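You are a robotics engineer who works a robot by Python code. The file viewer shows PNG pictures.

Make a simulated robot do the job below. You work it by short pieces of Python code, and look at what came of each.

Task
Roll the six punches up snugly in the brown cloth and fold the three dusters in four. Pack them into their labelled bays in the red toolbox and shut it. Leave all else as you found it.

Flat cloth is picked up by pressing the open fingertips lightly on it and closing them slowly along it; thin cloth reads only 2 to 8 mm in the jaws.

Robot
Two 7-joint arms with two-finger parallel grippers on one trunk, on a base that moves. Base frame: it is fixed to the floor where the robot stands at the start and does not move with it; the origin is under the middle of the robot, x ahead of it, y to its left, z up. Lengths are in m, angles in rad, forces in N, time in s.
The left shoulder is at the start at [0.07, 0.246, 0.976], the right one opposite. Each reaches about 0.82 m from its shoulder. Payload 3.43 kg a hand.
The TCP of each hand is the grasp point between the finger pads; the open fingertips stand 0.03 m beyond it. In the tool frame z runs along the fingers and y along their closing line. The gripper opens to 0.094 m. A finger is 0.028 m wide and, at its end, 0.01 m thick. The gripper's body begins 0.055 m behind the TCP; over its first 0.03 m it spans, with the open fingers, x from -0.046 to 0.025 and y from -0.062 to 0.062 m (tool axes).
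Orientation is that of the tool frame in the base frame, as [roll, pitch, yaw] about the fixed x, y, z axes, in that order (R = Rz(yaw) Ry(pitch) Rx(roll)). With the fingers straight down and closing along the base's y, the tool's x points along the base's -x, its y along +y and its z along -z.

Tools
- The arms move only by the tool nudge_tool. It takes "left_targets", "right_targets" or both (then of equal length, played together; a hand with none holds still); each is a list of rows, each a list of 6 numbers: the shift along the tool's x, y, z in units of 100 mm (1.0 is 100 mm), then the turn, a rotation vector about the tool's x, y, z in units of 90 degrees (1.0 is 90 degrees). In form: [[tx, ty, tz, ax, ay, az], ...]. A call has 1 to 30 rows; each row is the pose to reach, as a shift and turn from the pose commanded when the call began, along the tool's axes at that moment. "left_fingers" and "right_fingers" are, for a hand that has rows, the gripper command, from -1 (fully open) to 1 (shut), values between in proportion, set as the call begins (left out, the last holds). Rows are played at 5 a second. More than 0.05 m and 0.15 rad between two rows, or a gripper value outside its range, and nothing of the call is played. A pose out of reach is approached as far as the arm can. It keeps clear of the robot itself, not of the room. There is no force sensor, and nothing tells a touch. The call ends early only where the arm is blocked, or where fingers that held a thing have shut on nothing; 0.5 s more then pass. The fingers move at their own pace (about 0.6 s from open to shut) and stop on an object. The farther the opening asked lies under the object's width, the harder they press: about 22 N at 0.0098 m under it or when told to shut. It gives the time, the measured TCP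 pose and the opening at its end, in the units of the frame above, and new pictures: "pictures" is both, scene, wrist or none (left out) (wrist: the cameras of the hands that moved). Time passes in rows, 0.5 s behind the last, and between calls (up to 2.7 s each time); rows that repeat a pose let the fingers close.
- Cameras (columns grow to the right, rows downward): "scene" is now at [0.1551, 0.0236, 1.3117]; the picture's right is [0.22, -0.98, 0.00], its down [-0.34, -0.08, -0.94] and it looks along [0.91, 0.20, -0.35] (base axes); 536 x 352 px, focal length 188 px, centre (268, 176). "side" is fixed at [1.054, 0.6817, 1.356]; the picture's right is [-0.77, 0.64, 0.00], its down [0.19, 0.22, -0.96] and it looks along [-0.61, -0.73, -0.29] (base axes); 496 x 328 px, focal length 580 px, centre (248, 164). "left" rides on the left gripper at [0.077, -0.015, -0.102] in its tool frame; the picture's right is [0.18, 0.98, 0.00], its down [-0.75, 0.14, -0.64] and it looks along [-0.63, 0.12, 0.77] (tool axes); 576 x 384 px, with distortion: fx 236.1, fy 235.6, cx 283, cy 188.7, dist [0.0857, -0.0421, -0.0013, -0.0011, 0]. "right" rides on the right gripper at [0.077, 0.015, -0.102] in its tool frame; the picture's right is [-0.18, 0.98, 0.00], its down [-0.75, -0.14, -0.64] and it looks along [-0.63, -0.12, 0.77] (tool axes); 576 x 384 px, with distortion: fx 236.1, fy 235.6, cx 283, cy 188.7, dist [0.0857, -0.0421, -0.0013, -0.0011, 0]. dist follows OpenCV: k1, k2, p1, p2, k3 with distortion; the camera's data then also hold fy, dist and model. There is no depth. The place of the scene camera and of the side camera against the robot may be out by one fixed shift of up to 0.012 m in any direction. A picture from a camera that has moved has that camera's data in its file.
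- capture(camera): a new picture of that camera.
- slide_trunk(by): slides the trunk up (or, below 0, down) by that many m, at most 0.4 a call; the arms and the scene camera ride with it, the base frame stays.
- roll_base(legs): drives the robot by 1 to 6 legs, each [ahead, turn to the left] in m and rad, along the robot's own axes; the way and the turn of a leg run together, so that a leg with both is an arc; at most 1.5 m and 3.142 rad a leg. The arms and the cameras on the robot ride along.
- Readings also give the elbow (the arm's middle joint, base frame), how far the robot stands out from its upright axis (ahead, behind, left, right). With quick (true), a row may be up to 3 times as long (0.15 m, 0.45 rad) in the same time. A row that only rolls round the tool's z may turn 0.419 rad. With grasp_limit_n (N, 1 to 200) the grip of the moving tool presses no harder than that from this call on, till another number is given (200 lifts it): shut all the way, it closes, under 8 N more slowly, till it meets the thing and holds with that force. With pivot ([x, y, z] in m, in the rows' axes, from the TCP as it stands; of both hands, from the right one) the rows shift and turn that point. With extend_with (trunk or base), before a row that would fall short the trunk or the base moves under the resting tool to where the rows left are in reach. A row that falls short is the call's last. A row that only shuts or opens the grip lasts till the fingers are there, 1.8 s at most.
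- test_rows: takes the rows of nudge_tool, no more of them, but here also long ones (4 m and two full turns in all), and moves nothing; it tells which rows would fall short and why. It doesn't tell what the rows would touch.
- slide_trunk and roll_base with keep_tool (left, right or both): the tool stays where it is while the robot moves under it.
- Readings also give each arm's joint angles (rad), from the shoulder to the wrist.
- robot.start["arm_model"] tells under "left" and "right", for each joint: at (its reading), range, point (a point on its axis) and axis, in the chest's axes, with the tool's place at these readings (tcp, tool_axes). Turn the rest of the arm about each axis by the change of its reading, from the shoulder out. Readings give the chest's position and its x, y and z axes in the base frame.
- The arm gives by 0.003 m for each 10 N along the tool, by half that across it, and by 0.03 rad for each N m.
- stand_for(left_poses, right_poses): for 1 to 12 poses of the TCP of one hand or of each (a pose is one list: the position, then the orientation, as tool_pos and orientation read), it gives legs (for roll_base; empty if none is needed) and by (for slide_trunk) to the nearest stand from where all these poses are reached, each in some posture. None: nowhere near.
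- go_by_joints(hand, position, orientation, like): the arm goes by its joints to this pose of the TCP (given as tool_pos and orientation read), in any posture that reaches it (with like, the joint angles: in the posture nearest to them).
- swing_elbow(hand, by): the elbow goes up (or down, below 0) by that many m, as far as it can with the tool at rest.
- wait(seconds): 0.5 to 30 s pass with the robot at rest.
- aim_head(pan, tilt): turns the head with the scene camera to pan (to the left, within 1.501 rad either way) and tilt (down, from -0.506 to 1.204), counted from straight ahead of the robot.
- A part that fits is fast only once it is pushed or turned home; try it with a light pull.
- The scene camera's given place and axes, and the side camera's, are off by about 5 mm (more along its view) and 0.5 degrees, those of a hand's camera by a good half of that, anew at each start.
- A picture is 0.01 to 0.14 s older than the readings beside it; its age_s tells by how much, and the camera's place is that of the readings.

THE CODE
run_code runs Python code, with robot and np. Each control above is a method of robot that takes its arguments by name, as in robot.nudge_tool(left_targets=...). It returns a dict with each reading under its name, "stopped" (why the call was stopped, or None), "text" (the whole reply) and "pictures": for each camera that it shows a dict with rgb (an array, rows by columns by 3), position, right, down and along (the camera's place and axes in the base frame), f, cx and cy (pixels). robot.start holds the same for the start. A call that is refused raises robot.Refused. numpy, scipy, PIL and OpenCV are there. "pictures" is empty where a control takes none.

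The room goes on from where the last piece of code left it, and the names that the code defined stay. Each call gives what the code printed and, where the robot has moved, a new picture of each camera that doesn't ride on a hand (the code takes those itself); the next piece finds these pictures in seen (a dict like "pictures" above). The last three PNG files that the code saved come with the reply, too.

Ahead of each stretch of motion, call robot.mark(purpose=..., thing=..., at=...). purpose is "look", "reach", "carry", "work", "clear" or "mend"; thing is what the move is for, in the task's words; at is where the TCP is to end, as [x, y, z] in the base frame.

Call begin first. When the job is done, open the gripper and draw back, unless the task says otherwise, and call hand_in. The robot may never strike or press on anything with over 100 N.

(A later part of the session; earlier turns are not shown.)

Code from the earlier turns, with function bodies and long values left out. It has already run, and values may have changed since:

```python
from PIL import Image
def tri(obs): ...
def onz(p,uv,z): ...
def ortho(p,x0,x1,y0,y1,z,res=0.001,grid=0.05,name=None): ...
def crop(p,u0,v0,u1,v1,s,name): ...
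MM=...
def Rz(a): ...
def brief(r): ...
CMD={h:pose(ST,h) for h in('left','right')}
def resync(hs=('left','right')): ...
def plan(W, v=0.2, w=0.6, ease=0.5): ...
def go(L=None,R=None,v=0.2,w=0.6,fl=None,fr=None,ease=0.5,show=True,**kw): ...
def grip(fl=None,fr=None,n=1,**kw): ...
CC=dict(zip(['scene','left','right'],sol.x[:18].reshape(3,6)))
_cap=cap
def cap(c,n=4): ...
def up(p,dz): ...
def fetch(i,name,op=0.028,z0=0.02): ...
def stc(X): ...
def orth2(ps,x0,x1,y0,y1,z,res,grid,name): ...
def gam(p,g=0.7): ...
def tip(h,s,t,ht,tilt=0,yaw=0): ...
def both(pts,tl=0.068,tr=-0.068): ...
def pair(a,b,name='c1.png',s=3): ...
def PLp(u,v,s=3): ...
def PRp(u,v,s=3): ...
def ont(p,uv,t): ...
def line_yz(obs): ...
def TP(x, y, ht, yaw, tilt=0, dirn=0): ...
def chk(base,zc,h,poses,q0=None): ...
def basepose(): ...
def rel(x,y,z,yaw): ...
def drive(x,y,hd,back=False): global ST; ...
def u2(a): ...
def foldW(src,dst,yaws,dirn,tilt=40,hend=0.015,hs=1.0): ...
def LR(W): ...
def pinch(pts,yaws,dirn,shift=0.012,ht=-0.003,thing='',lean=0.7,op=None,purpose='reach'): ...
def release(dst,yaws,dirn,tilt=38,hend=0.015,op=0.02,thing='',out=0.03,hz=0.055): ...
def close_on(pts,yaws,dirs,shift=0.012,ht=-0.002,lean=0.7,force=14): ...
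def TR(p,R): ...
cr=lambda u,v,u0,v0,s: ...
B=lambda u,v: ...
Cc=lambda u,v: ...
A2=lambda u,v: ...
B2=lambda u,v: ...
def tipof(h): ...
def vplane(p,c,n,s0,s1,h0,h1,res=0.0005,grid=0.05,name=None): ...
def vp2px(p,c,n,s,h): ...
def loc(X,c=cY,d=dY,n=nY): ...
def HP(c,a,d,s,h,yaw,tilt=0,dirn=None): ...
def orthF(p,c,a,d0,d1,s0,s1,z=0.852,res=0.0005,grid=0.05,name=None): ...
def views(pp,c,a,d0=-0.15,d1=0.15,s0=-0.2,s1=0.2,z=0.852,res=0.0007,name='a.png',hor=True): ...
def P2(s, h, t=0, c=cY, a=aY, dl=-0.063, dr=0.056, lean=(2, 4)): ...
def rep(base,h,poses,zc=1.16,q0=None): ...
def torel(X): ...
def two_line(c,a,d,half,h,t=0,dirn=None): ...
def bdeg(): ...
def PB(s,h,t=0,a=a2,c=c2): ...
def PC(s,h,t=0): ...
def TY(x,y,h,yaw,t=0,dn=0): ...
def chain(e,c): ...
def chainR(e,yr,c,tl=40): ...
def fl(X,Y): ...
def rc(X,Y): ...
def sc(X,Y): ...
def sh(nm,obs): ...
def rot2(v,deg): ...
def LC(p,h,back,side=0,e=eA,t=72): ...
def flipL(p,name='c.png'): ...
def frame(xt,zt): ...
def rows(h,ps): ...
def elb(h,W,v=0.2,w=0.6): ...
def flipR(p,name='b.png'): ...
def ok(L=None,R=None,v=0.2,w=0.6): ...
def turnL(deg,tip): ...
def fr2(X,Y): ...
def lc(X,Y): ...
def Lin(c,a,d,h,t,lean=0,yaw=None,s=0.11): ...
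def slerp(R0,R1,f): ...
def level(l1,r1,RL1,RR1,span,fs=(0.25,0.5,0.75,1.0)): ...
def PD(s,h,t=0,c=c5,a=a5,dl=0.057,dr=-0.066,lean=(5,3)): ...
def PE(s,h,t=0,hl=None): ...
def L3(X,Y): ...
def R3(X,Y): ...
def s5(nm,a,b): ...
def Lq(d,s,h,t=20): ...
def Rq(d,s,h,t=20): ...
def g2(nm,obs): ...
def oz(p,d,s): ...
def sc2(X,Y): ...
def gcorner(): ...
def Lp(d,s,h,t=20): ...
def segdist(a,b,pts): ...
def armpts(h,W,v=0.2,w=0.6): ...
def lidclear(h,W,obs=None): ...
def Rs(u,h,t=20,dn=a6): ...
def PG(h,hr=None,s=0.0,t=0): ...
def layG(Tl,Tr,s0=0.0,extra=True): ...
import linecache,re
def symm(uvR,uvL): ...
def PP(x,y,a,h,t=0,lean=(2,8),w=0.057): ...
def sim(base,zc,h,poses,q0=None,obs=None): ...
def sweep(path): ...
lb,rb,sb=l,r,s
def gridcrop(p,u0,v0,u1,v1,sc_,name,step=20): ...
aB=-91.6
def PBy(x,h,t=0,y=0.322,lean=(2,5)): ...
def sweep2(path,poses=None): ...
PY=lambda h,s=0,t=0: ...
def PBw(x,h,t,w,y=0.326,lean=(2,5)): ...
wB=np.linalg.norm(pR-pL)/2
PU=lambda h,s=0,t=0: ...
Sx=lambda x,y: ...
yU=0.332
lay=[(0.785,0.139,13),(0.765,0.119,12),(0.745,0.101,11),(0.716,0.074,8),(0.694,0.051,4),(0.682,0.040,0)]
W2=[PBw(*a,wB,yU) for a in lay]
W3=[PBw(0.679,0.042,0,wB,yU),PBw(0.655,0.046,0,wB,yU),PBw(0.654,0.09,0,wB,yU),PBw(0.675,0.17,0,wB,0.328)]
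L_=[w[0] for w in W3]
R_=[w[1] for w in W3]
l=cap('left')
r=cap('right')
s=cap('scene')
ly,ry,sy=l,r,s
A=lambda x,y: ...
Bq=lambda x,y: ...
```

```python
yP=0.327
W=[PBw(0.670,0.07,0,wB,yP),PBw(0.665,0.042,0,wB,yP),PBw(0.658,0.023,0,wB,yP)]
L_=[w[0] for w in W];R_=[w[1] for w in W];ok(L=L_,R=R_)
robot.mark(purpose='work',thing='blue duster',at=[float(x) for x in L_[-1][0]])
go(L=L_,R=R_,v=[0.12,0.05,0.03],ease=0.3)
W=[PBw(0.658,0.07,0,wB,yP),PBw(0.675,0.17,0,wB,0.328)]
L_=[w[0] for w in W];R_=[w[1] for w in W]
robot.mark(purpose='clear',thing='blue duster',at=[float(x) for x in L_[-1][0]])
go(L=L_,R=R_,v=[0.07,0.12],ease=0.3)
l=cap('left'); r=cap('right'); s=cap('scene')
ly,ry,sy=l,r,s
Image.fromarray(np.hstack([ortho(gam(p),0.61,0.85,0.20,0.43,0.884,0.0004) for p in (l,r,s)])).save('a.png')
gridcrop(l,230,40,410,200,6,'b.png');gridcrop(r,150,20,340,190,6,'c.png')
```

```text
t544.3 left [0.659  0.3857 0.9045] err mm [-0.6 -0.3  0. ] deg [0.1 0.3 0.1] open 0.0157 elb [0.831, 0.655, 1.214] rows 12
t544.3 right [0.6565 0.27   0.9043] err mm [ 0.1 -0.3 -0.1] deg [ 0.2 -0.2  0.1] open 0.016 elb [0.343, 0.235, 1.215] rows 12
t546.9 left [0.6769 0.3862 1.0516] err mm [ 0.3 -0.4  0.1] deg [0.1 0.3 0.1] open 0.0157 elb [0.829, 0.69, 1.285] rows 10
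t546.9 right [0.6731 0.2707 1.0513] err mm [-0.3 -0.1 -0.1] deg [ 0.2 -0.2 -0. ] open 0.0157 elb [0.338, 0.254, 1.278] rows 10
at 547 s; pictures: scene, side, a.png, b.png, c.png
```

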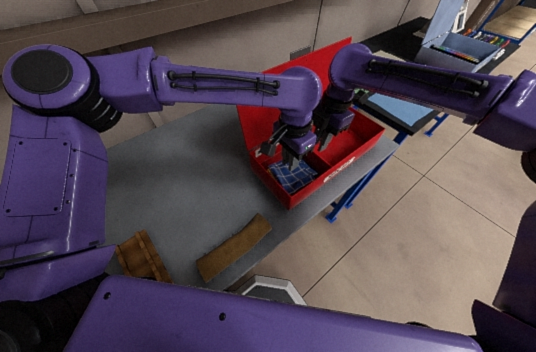

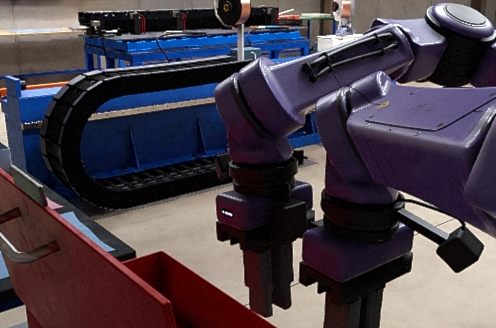

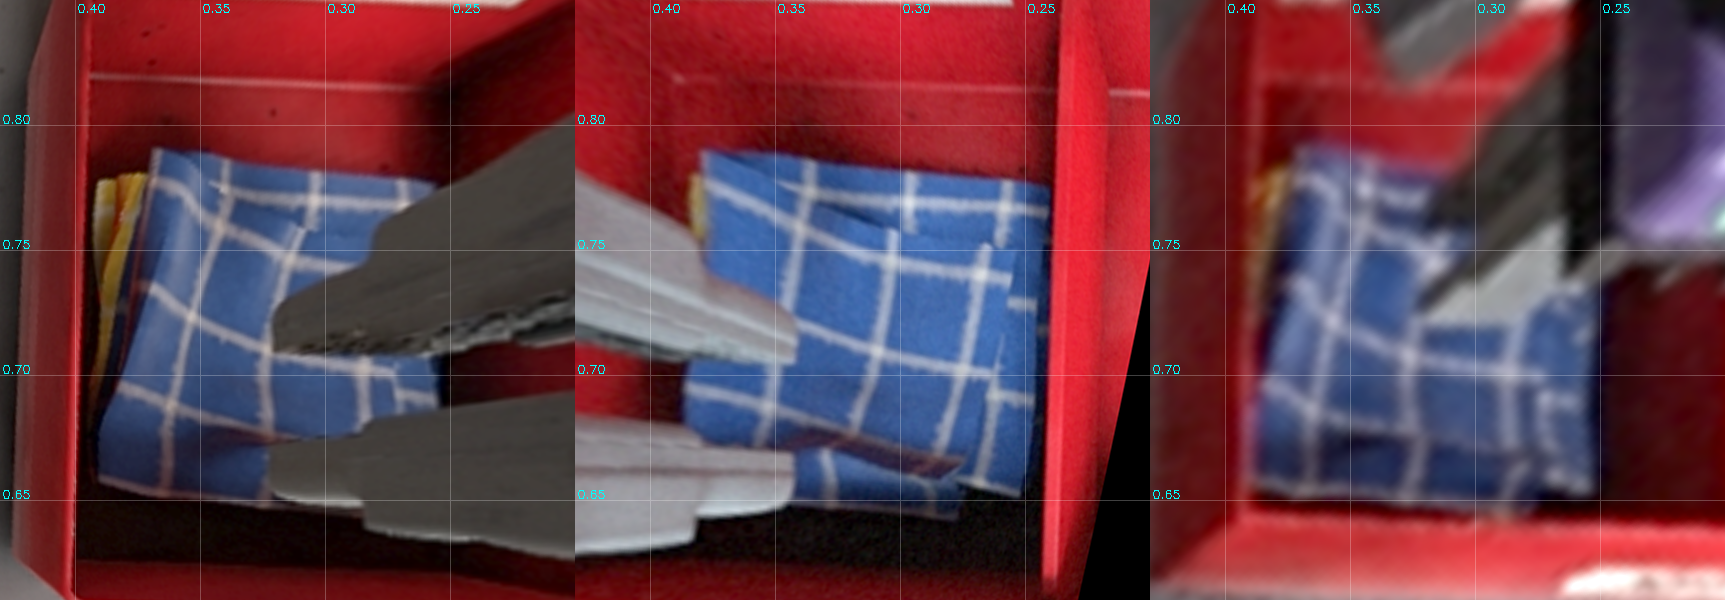

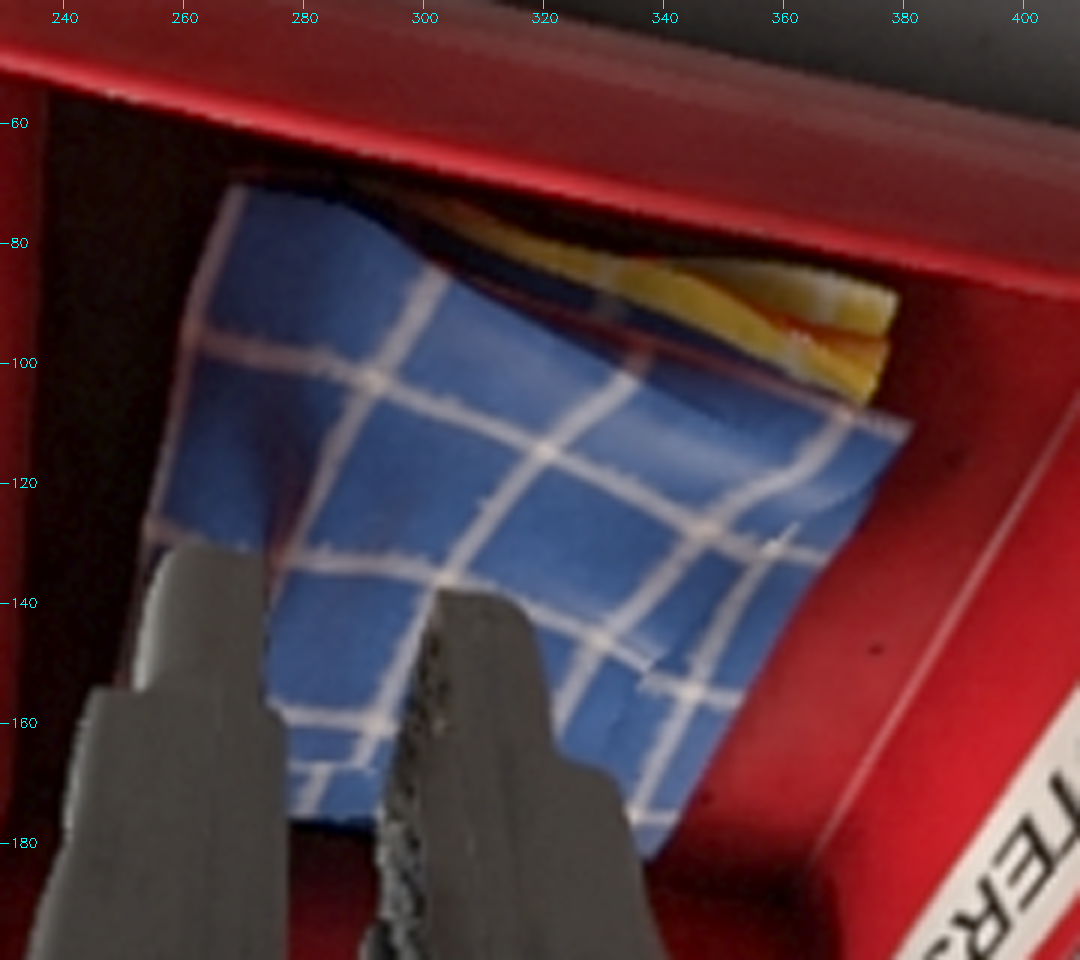

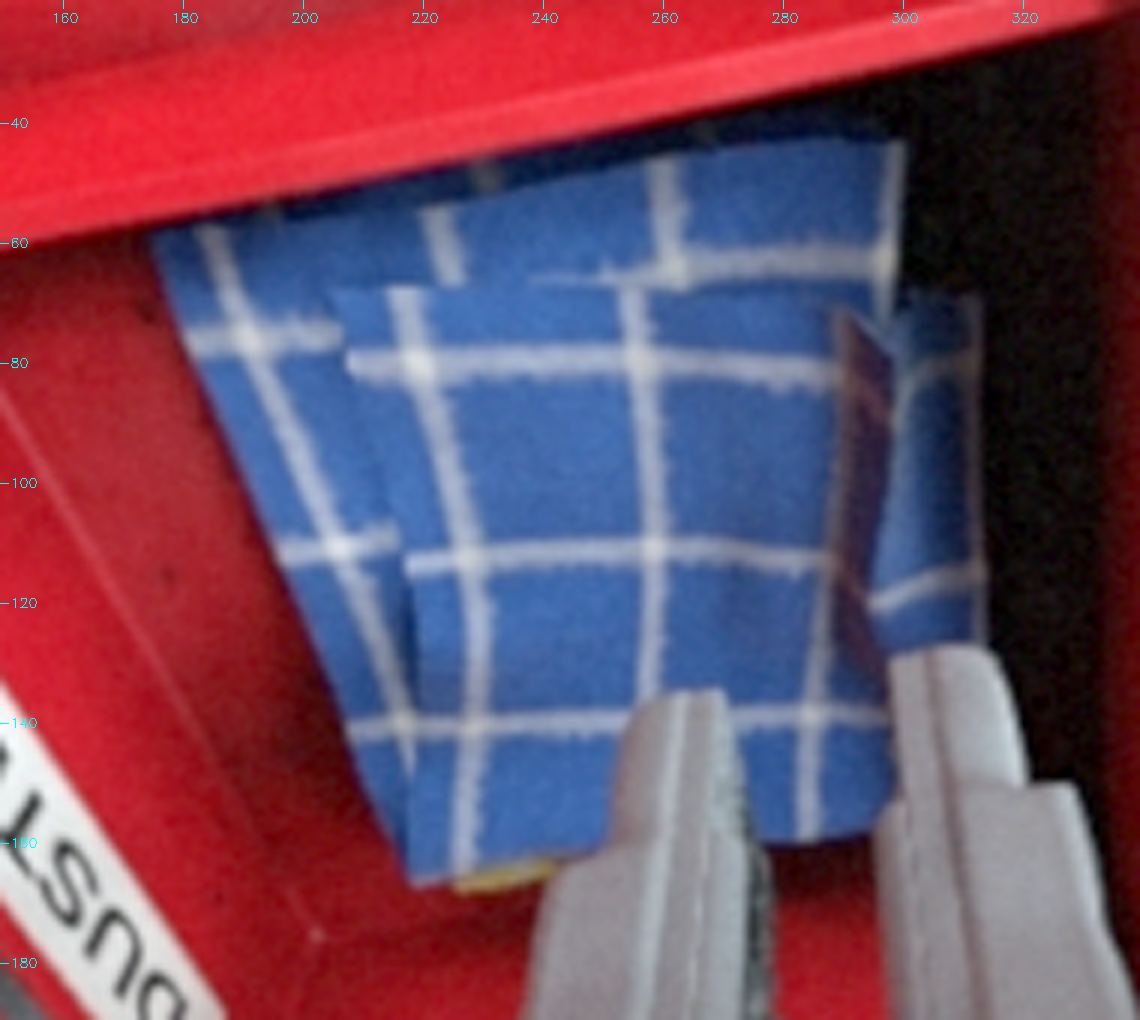

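```python
ks=sorted([k for k in linecache.cache if k.startswith('code')],key=lambda k:int(k[4:]))
s=cap('scene',12);sd=_cap('side',8)
gridcrop(s,180,195,290,295,9,'a.png',10)
gridcrop(s,220,25,400,215,6,'b.png',10)
gridcrop(sd,0,150,190,328,6,'c.png',10)
print(CC.keys())
```

```text
dict_keys(['scene', 'left', 'right'])
at 547 s; pictures: a.png, b.png, c.png
```

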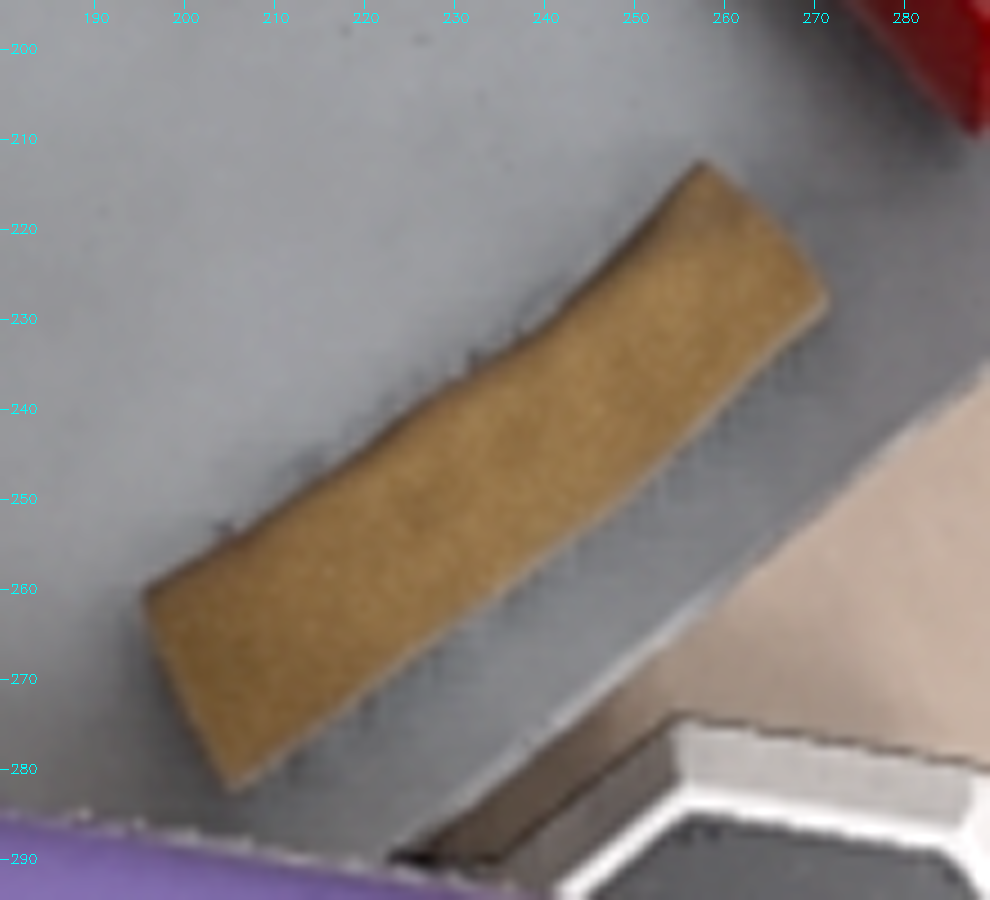

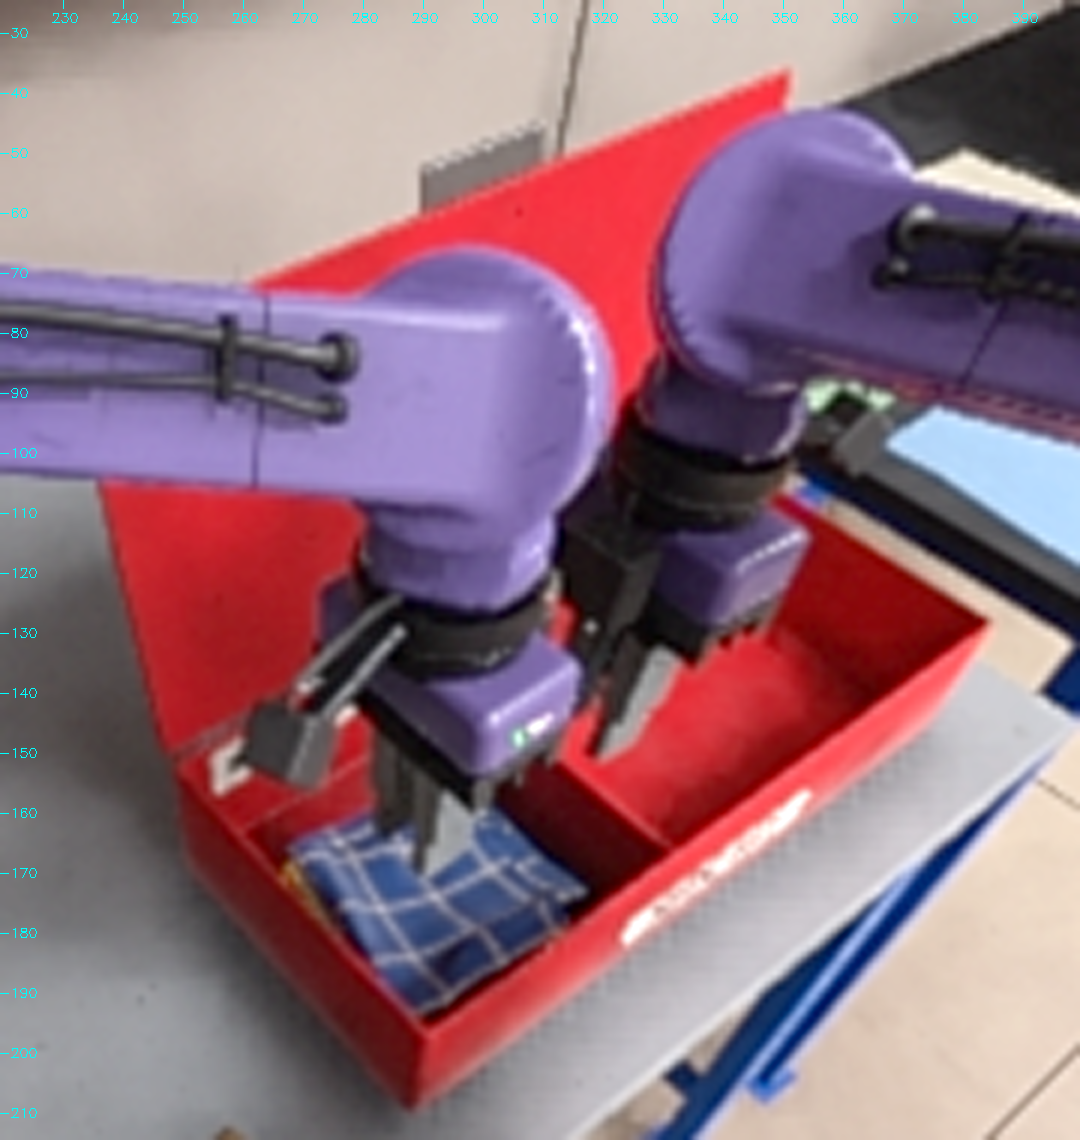

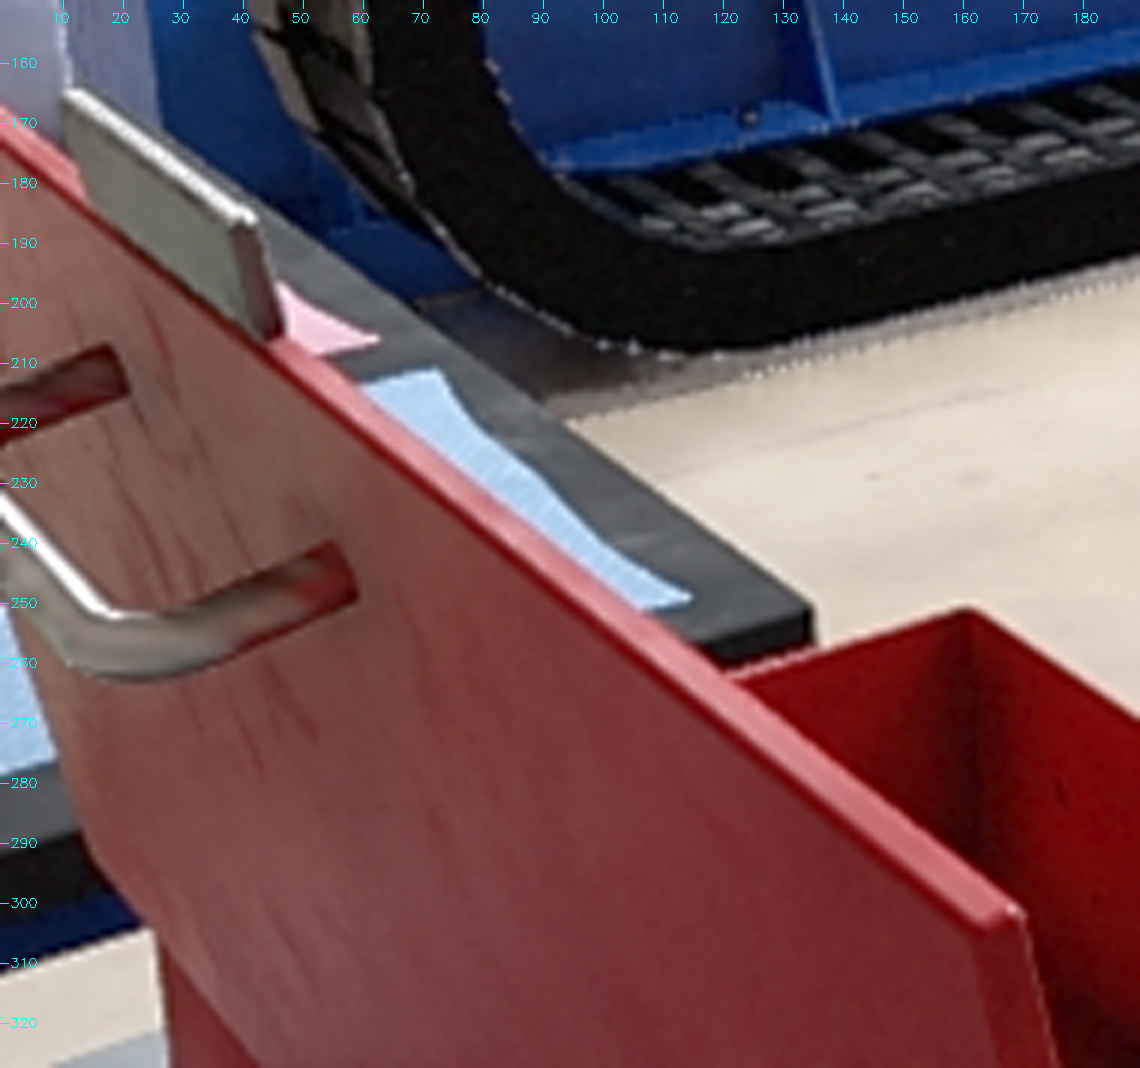

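```python
S1=lambda x,y:(s,(220+x/6-0.5,25+y/6-0.5));S2=lambda x,y:(sd,(x/6-0.5,150+y/6-0.5))
print('tab top-left',tri([S1(422,168),S2(254,214)]))
print('tab top-right',tri([S1(542,122),S2(82,90)]))
print('tab base-left',tri([S1(422,213),S2(286,338)]))
print('rim FR',tri([S1(992,622),S2(970,606)]),onz(*S1(992,622),0.95),'FL',onz(*S1(425,1030),0.95),'BL',onz(*S1(178,765),0.95))
print('lid top-left',tri([(lb,(858/1.5,473/1.5)),S2(1022,910)]))
print('lid top-right',onz(*S1(790,68),1.17))
print('divider front',onz(*S1(668,845),0.93))
S3=lambda x,y:(s,(180+x/9-0.5,195+y/9-0.5))
for nm,uv in (('LF',(234,792)),('LB',(142,597)),('RB',(703,160)),('RF',(828,300)),('midB',(470,378)),('midF',(560,548)),('B2',(550,325)),('F2',(650,478))):print(nm,onz(*S3(*uv),0.864).round(3))
ortho(gam(s),0.57,0.72,0.46,0.78,0.864,0.0003,0.02,'a.png');
```

```text
tab top-left (array([0.8867, 0.2082, 1.1894]), [0.0038, 0.0038])
tab top-right (array([0.8842, 0.1289, 1.1891]), [0.0035, 0.0035])
tab base-left (array([0.8841, 0.2081, 1.17  ]), [0.0035, 0.0035])
rim FR (array([ 0.6117, -0.0621,  0.9448]), [0.0039, 0.0039]) [ 0.60864194 -0.04823515  0.95      ] FL [0.6263433  0.42070236 0.95      ] BL [0.83777535 0.41276146 0.95      ]
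lid top-left (array([0.8884, 0.4095, 1.1715]), [0.0003, 0.0003])
lid top-right [ 0.86799031 -0.05938496  1.17      ]
divider front [0.6304611 0.2270363 0.93     ]
LF [0.61  0.734 0.864]
LB [0.675 0.73  0.864]
RB [0.678 0.505 0.864]
RF [0.611 0.504 0.864]
midB [0.667 0.613 0.864]
midF [0.604 0.621 0.864]
B2 [0.664 0.582 0.864]
F2 [0.603 0.586 0.864]
at 547 s; pictures: a.png
```

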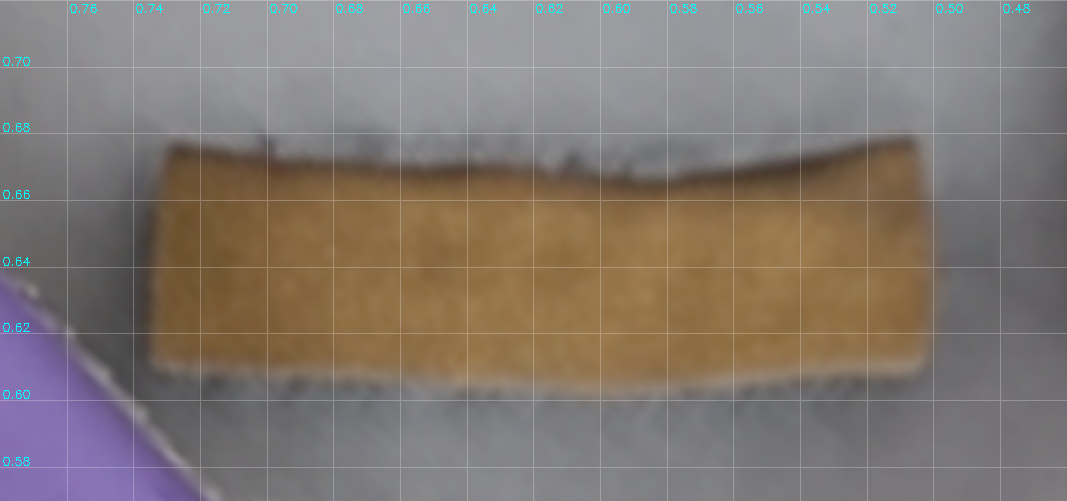

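```python
b=bdeg()
HX,HZ=0.836,0.953   # hinge at y=0.175
def lidpose(th,pitch,r=0.232,y=0.175,flip=False,dep=0.012):
    # th: lid angle from shut; pitch: 0 fingers down, 90 fingers along +x
    p=np.array([HX-r*np.cos(np.radians(th)),y,HZ+r*np.sin(np.radians(th))])
    R=TP(0,0,0,aB+(0 if flip else 180),pitch,aB+270)[1]
    return TR(p+dep*R[:,2],R)
Wr=[TP(0.636,0.63,0.17,89),TP(0.636,0.63,0.003,89),TP(0.65,0.6,0.2,89),TP(0.72,0.35,0.2,89),TP(0.75,0.095,0.2,88.4),TP(0.70,0.095,0.005,88.4),TP(0.70,0.095,0.2,88.4)]
Wl=[lidpose(102,20),lidpose(85,30),lidpose(60,45),lidpose(30,62),lidpose(5,72)]
for base in [(b[0],b[1],hd) for hd in (-35,-30,-25,-20,-15,-10)]+[(0.33,0.66,-15),(0.28,0.6,-10)]:
    for nm,W in (('roll',Wr),('lid',Wr+Wl)):
        E,C,Q,EL=sim(base,1.162,'right',W);m=MM['right']['rng'];k=0 if nm=='roll' else len(Wr);mg=np.minimum(Q-m[:,0],m[:,1]-Q)[k:].min(0)
        print(np.round(base,2),nm,'err',E[k:].max().round(4),'jmarg',mg.round(2),'clear',C[k:,:2].min(0).round(2))
```

```text
[  0.38   0.72 -35.  ] roll err 0.0001 jmarg [0.54 0.2  1.25 0.47 1.92 0.9  1.6 ] clear [0.31 0.11]
[  0.38   0.72 -35.  ] lid err 0.0081 jmarg [0.61 0.51 1.4  0.3  1.55 1.04 0.74] clear [0.31 0.17]
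[  0.38   0.72 -30.  ] roll err 0.0001 jmarg [0.51 0.26 1.29 0.4  1.88 0.95 1.63] clear [0.29 0.11]
[  0.38   0.72 -30.  ] lid err 0.0 jmarg [0.61 0.28 1.4  0.25 1.55 1.09 0.82] clear [0.32 0.17]
[  0.38   0.72 -25.  ] roll err 0.0001 jmarg [0.47 0.32 1.32 0.34 1.84 0.93 1.66] clear [0.28 0.11]
[  0.38   0.72 -25.  ] lid err 0.0001 jmarg [0.51 0.08 1.46 0.2  1.56 1.14 0.81] clear [0.34 0.17]
[  0.38   0.72 -20.  ] roll err 0.0002 jmarg [0.43 0.38 1.36 0.27 1.8  0.87 1.68] clear [0.26 0.11]
[  0.38   0.72 -20.  ] lid err 0.0001 jmarg [0.39 0.08 1.52 0.16 1.59 1.16 0.55] clear [0.34 0.17]
[  0.38   0.72 -15.  ] roll err 0.0002 jmarg [0.37 0.44 1.39 0.2  1.74 0.74 1.71] clear [0.25 0.11]
[  0.38   0.72 -15.  ] lid err 0.008 jmarg [0.26 0.08 1.28 0.14 1.69 1.15 0.08] clear [0.34 0.17]
[  0.38   0.72 -10.  ] roll err 0.0002 jmarg [0.21 0.5  1.43 0.14 1.68 0.49 1.78] clear [0.23 0.11]
[  0.38   0.72 -10.  ] lid err 0.0428 jmarg [0.16 0.08 0.94 0.17 1.83 0.91 0.08] clear [0.34 0.17]
[  0.33   0.66 -15.  ] roll err 0.0001 jmarg [0.49 0.27 1.37 0.5  1.87 0.88 1.87] clear [0.27 0.11]
[  0.33   0.66 -15.  ] lid err 0.0194 jmarg [0.35 0.08 1.53 0.08 1.44 1.18 0.75] clear [0.35 0.17]
[  0.28   0.6  -10.  ] roll err 0.0001 jmarg [0.52 0.19 1.4  0.68 1.86 0.92 2.02] clear [0.28 0.11]
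[  0.28   0.6  -10.  ] lid err 0.0488 jmarg [0.26 0.08 1.55 0.08 1.09 1.19 1.14] clear [0.35 0.17]
at 547 s; pictures: none, as the robot has not moved
```

```python
def asif(W,base):
    b=bdeg();Q=Rz(b[2]-base[2]);out=[]
    for p,R in W:
        q=Q@(p-np.array([base[0],base[1],0]))+np.array([b[0],b[1],0]);out.append((q,Q@R))
    return out
def test2(L=None,R=None,v=0.2,w=0.6,n=30):
    W={h:x for h,x in(('left',L),('right',R)) if x};PL=plan(W,v,w);N=len(next(iter(PL.values())))
    idx=np.unique(np.linspace(0,N-1,min(N,n)).round().astype(int))
    r=robot.test_rows(**{h+'_targets':rows(h,[PL[h][i] for i in idx]) for h in PL});return r['text'][:420]
for hd in (-32,-28,-24):
    base=(b[0],b[1],hd)
    park=TP(*(np.array(b[:2])+Rz(hd)[:2,:2]@[0.42,0.27]),0.17,hd-75)
    R_=asif(Wr,base);L_=asif([park]*len(Wr),base)
    print(hd,park[0],test2(L_,R_))
    R_=asif([Wr[-1]]+[lidpose(102,20,0.27)]+Wl,base);L_=asif([park]*len(R_),base)
    print(hd,'lid',test2(L_,R_))
```

```text
-32 [0.8821584  0.72760689 1.0515    ] every row is in reach
-32 lid right hand would fall short: row 15, 16 (row 15: the arm is stretched; short by 0.027 m and 0.035 rad; another posture of the arm reaches the last pose; with extend_with the robot looks for a place from which the rows are in reach)
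-28 [0.88049531 0.76241779 1.0515    ] every row is in reach
-28 lid every row is in reach
-24 [0.87640799 0.79702788 1.0515    ] every row is in reach
-24 lid every row is in reach
at 547 s; pictures: scene, side
```

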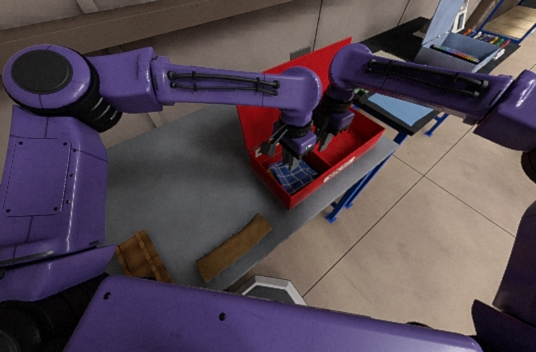

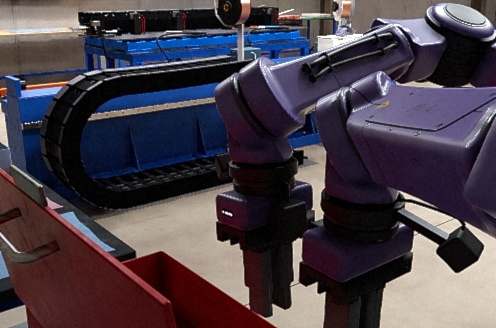

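```python
b=bdeg();hR=-27.0;base=(b[0],b[1],hR)
park=TP(0.815,0.77,0.075,-140,20,40)
hov=TP(0.634,0.632,0.11,89)
pk=asif([park],base)[0];hv=asif([hov],base)[0]
def mid(a,b_,f,dz=0):return (a[0]+(b_[0]-a[0])*f+[0,0,dz],slerp(a[1],b_[1],f))
L_=[mid(CMD['left'],pk,0.5,0.035),pk];R_=[mid(CMD['right'],hv,0.5,0.025),hv]
ok(L=L_,R=R_);cl=np.r_[lidclear('left',L_),lidclear('right',R_),sweep2([(b[0],b[1],a) for a in np.linspace(b[2],hR,8)],{'left':L_,'right':R_})];print(cl);assert cl.min()>0.04
robot.mark(purpose='reach',thing='the roll of punches',at=[0.634,0.632,0.885])
go(L=L_,R=R_,v=0.18,fr=0.088)
ST=robot.roll_base(legs=[[0,float(np.radians(hR-bdeg()[2]))]]);resync();brief(ST)
l=cap('left'); r=cap('right',8); s=cap('scene')
Image.fromarray(np.hstack([gam(l)['rgb'],gam(r)['rgb']])).resize((1728,576),Image.BICUBIC).save('pp.png')
Image.fromarray(np.vstack([ortho(gam(p),0.57,0.72,0.46,0.78,0.864,0.0003,0.02) for p in (r,l)])).save('a.png')
```

```text
[0.246 0.126 0.087 0.146 0.464 0.177 0.131 0.177 0.437 0.185 0.149 0.217
 0.178 0.342 0.278 0.234 0.246 0.257 0.302]
t550.0 left [0.8143 0.6185 0.9546] err mm [-0.1 -0.5 -0.1] deg [ 0.2  0.2 -0.1] open 0.0157 elb [0.866, 0.974, 1.163] rows 13
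t550.0 right [0.5869 0.5492 0.9915] err mm [ 0.  -0.5  0. ] deg [-0.  -0.  -0.1] open 0.0877 elb [0.388, 0.3451, 1.359] rows 13
t 551.9 stopped None base [0.3795, 0.724, -0.474] chest [0.38, 0.723, 1.162]
  left [0.8227, 0.7786, 0.9543] [-3.136, 0.351, 0.7] open 0.0157 q [1.67, 1.424, 1.375, 2.222, -0.801, -1.627, -0.735] elb [0.746, 1.129, 1.163]
  right [0.6344, 0.6339, 0.9912] [-3.142, 0.0, -1.588] open 0.0877 q [2.354, 0.099, 1.171, 2.173, -0.672, -1.126, -0.003] elb [0.52, 0.372, 1.359]
at 552 s; pictures: scene, side, pp.png, a.png
```

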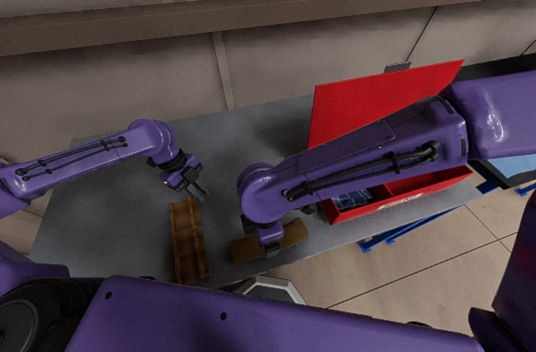

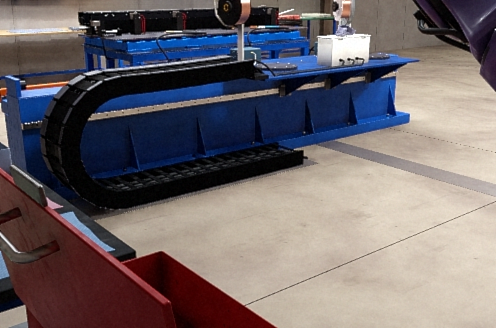

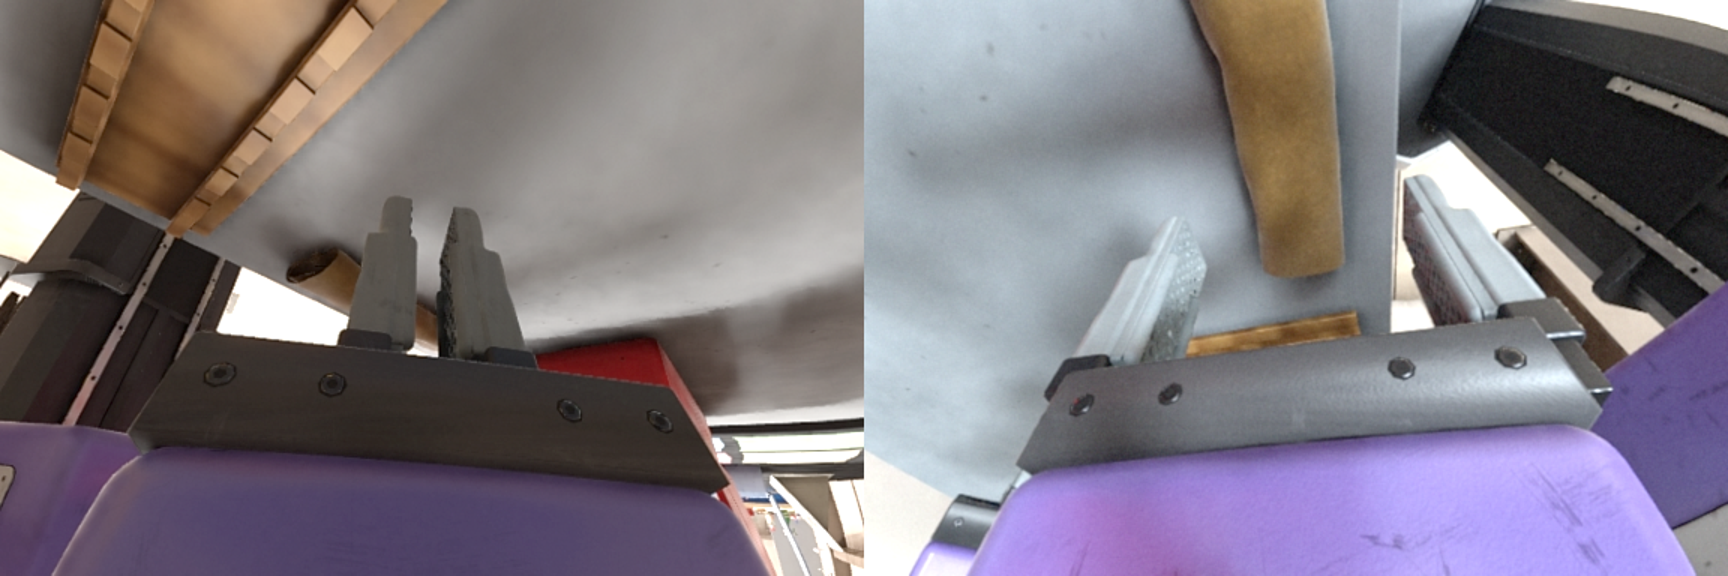

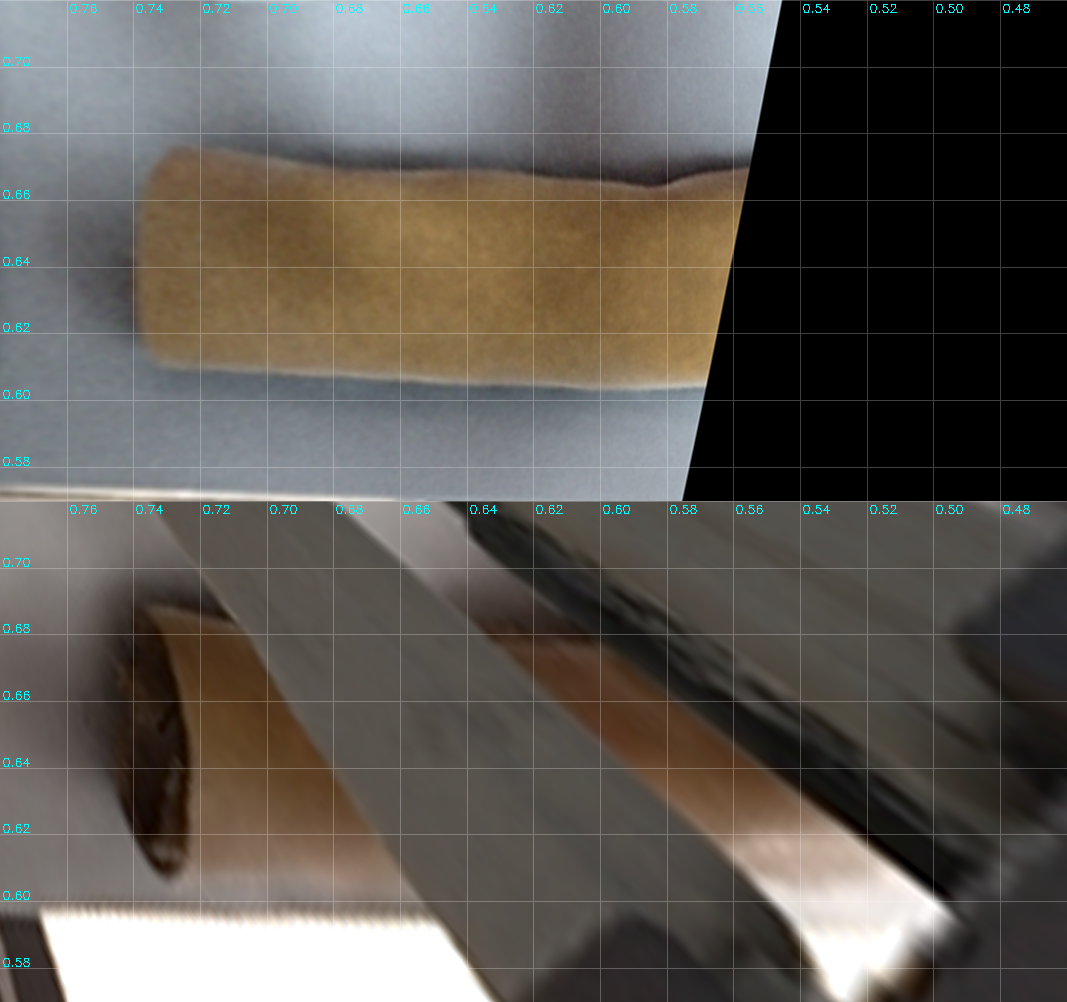

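```python
l=cap('left',16)
Image.fromarray(gam(l,0.45)['rgb'][150:215,175:255][::-1,::-1]).resize((1280,1040),Image.BICUBIC).save('a.png')
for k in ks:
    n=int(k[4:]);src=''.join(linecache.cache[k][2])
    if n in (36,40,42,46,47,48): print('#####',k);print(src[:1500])
import os,glob
print(sorted(glob.glob('*.png'),key=os.path.getmtime)[:30])
```

```text
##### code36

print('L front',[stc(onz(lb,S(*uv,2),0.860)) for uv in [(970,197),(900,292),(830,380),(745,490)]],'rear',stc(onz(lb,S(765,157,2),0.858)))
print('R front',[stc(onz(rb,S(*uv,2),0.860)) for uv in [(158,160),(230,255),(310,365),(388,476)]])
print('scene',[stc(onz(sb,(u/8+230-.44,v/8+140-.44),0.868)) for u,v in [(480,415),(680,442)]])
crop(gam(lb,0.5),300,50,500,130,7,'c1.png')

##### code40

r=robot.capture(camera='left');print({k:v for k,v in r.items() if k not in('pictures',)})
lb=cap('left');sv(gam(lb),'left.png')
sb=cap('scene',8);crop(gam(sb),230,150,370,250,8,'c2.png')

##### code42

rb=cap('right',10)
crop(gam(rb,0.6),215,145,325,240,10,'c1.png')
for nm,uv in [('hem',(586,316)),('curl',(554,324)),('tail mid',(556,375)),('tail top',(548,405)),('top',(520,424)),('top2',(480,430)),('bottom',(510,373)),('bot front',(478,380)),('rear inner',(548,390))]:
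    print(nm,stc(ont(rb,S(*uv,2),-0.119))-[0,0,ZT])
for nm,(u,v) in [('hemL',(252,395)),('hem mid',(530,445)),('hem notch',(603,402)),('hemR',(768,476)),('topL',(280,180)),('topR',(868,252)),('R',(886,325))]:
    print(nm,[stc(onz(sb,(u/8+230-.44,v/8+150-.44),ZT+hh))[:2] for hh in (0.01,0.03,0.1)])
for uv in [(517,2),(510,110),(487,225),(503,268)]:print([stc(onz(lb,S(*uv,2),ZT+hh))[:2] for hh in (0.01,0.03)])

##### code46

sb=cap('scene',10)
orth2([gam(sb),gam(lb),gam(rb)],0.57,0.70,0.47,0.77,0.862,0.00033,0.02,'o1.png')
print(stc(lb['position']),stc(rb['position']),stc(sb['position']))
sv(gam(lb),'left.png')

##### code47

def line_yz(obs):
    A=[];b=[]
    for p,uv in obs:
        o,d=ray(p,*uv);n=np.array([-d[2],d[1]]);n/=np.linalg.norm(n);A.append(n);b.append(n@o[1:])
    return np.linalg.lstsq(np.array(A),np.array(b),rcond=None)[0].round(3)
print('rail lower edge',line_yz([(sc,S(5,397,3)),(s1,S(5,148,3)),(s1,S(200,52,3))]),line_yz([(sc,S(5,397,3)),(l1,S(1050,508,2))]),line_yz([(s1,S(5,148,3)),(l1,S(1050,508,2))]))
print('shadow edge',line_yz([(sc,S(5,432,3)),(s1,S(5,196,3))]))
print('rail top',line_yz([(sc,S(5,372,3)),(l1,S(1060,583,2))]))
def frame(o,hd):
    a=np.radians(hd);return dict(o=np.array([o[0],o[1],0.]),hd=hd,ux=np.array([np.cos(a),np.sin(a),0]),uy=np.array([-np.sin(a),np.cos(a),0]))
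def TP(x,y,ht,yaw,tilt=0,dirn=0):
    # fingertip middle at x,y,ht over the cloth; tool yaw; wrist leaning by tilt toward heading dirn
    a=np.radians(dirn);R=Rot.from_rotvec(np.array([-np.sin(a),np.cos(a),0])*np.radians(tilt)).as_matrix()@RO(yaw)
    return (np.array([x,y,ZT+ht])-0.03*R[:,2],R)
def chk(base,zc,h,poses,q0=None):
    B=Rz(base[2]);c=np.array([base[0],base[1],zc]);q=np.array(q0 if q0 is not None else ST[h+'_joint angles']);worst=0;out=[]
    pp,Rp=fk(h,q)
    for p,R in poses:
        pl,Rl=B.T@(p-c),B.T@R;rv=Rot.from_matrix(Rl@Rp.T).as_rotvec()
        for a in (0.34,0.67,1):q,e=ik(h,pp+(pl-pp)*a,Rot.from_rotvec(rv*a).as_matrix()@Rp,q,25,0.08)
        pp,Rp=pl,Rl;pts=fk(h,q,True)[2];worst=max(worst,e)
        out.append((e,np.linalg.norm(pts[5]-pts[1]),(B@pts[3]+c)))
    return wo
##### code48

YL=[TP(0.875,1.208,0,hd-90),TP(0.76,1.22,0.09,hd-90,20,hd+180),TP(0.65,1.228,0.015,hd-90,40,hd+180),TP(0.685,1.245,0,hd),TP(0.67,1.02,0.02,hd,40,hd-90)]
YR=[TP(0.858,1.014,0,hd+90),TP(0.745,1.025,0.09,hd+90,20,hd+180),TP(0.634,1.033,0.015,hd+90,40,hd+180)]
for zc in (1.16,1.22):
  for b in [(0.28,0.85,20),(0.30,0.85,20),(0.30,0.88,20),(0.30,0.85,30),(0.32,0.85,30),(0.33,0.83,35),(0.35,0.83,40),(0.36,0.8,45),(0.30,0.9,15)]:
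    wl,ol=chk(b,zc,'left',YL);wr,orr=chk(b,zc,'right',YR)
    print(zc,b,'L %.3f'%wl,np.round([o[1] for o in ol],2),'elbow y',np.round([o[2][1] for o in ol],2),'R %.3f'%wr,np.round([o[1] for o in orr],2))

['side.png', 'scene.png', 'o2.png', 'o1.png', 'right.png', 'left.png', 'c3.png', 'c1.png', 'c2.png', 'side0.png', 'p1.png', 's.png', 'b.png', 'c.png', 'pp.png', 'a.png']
at 552 s; pictures: a.png
```

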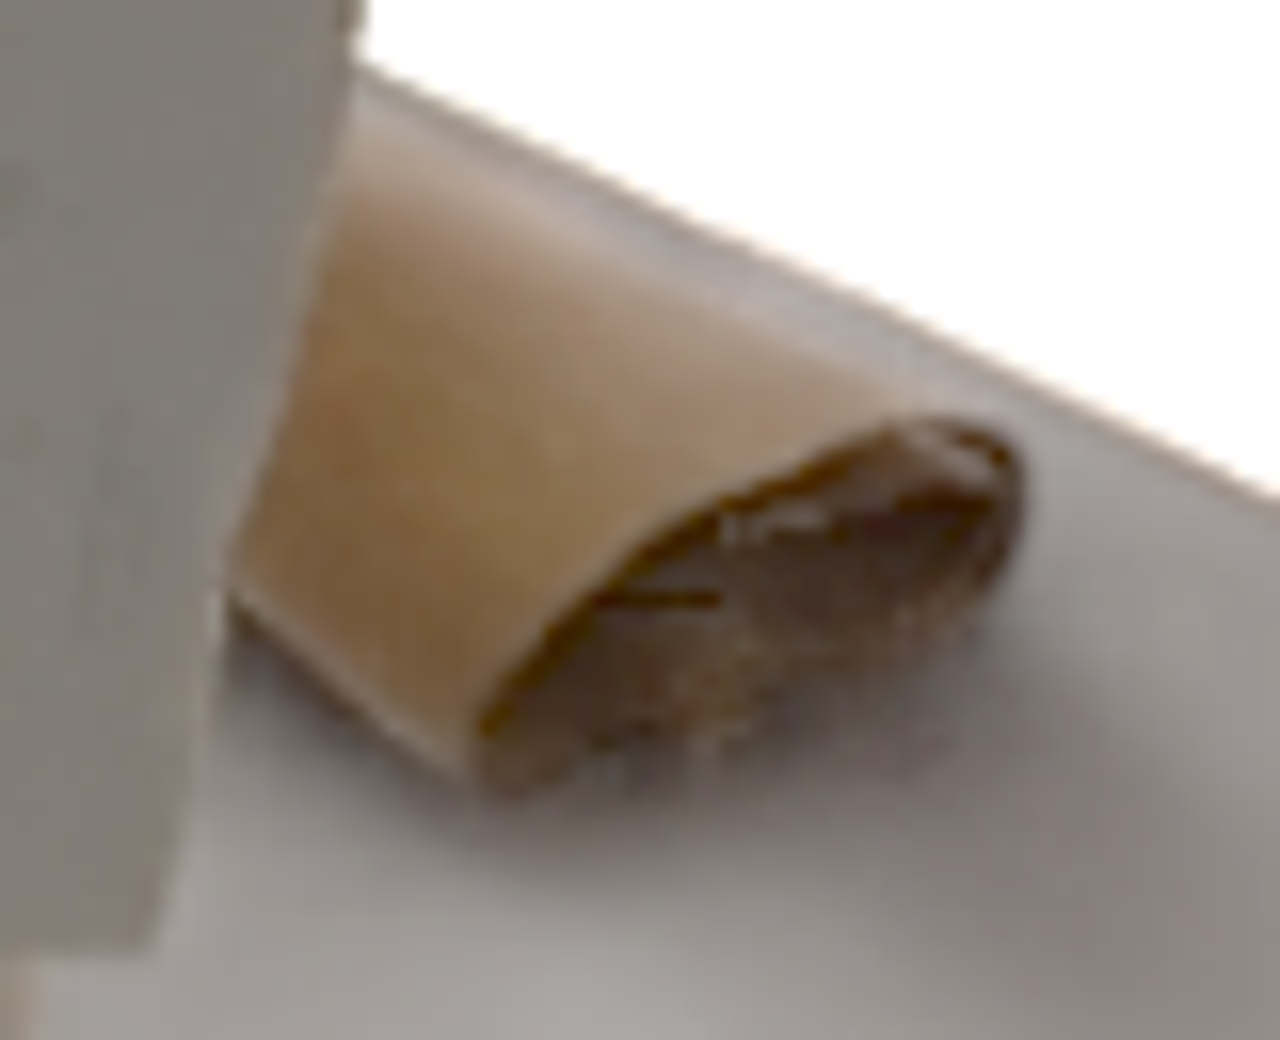

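```python
xR,yR,yawR=0.6365,0.630,87.5
R_=[TP(xR,yR,0.04,yawR),TP(xR,yR,0.0008,yawR)]
ok(R=R_)
robot.mark(purpose='reach',thing='the roll of punches',at=[float(x) for x in R_[-1][0]])
go(R=R_,v=[0.1,0.04],fr=0.082)
r0=cap('right');l0=cap('left',8)
grip(fr=0,grasp_limit_n=7.5)
r=cap('right');l=cap('left',8)
Image.fromarray(np.hstack([gam(p)['rgb'][0:260,130:450] for p in (r0,r)])).resize((1600,650),Image.BICUBIC).save('pp.png')
Image.fromarray(np.hstack([gam(p,0.45)['rgb'][150:215,175:255][::-1,::-1] for p in (l0,l)])).resize((1600,650),Image.BICUBIC).save('a.png')
```

```text
t554.6 right [0.6367 0.6295 0.8822] err mm [ 0.2 -0.5 -0.1] deg [-0.1  0.2  0.1] open 0.0819 elb [0.569, 0.41, 1.317] rows 12
t557.7 right [0.6368 0.6297 0.8828] err mm [ 0.3 -0.3  0.5] deg [0.  0.2 0.2] open 0.0467 elb [0.568, 0.41, 1.317] rows 1
at 558 s; pictures: scene, side, pp.png, a.png
```

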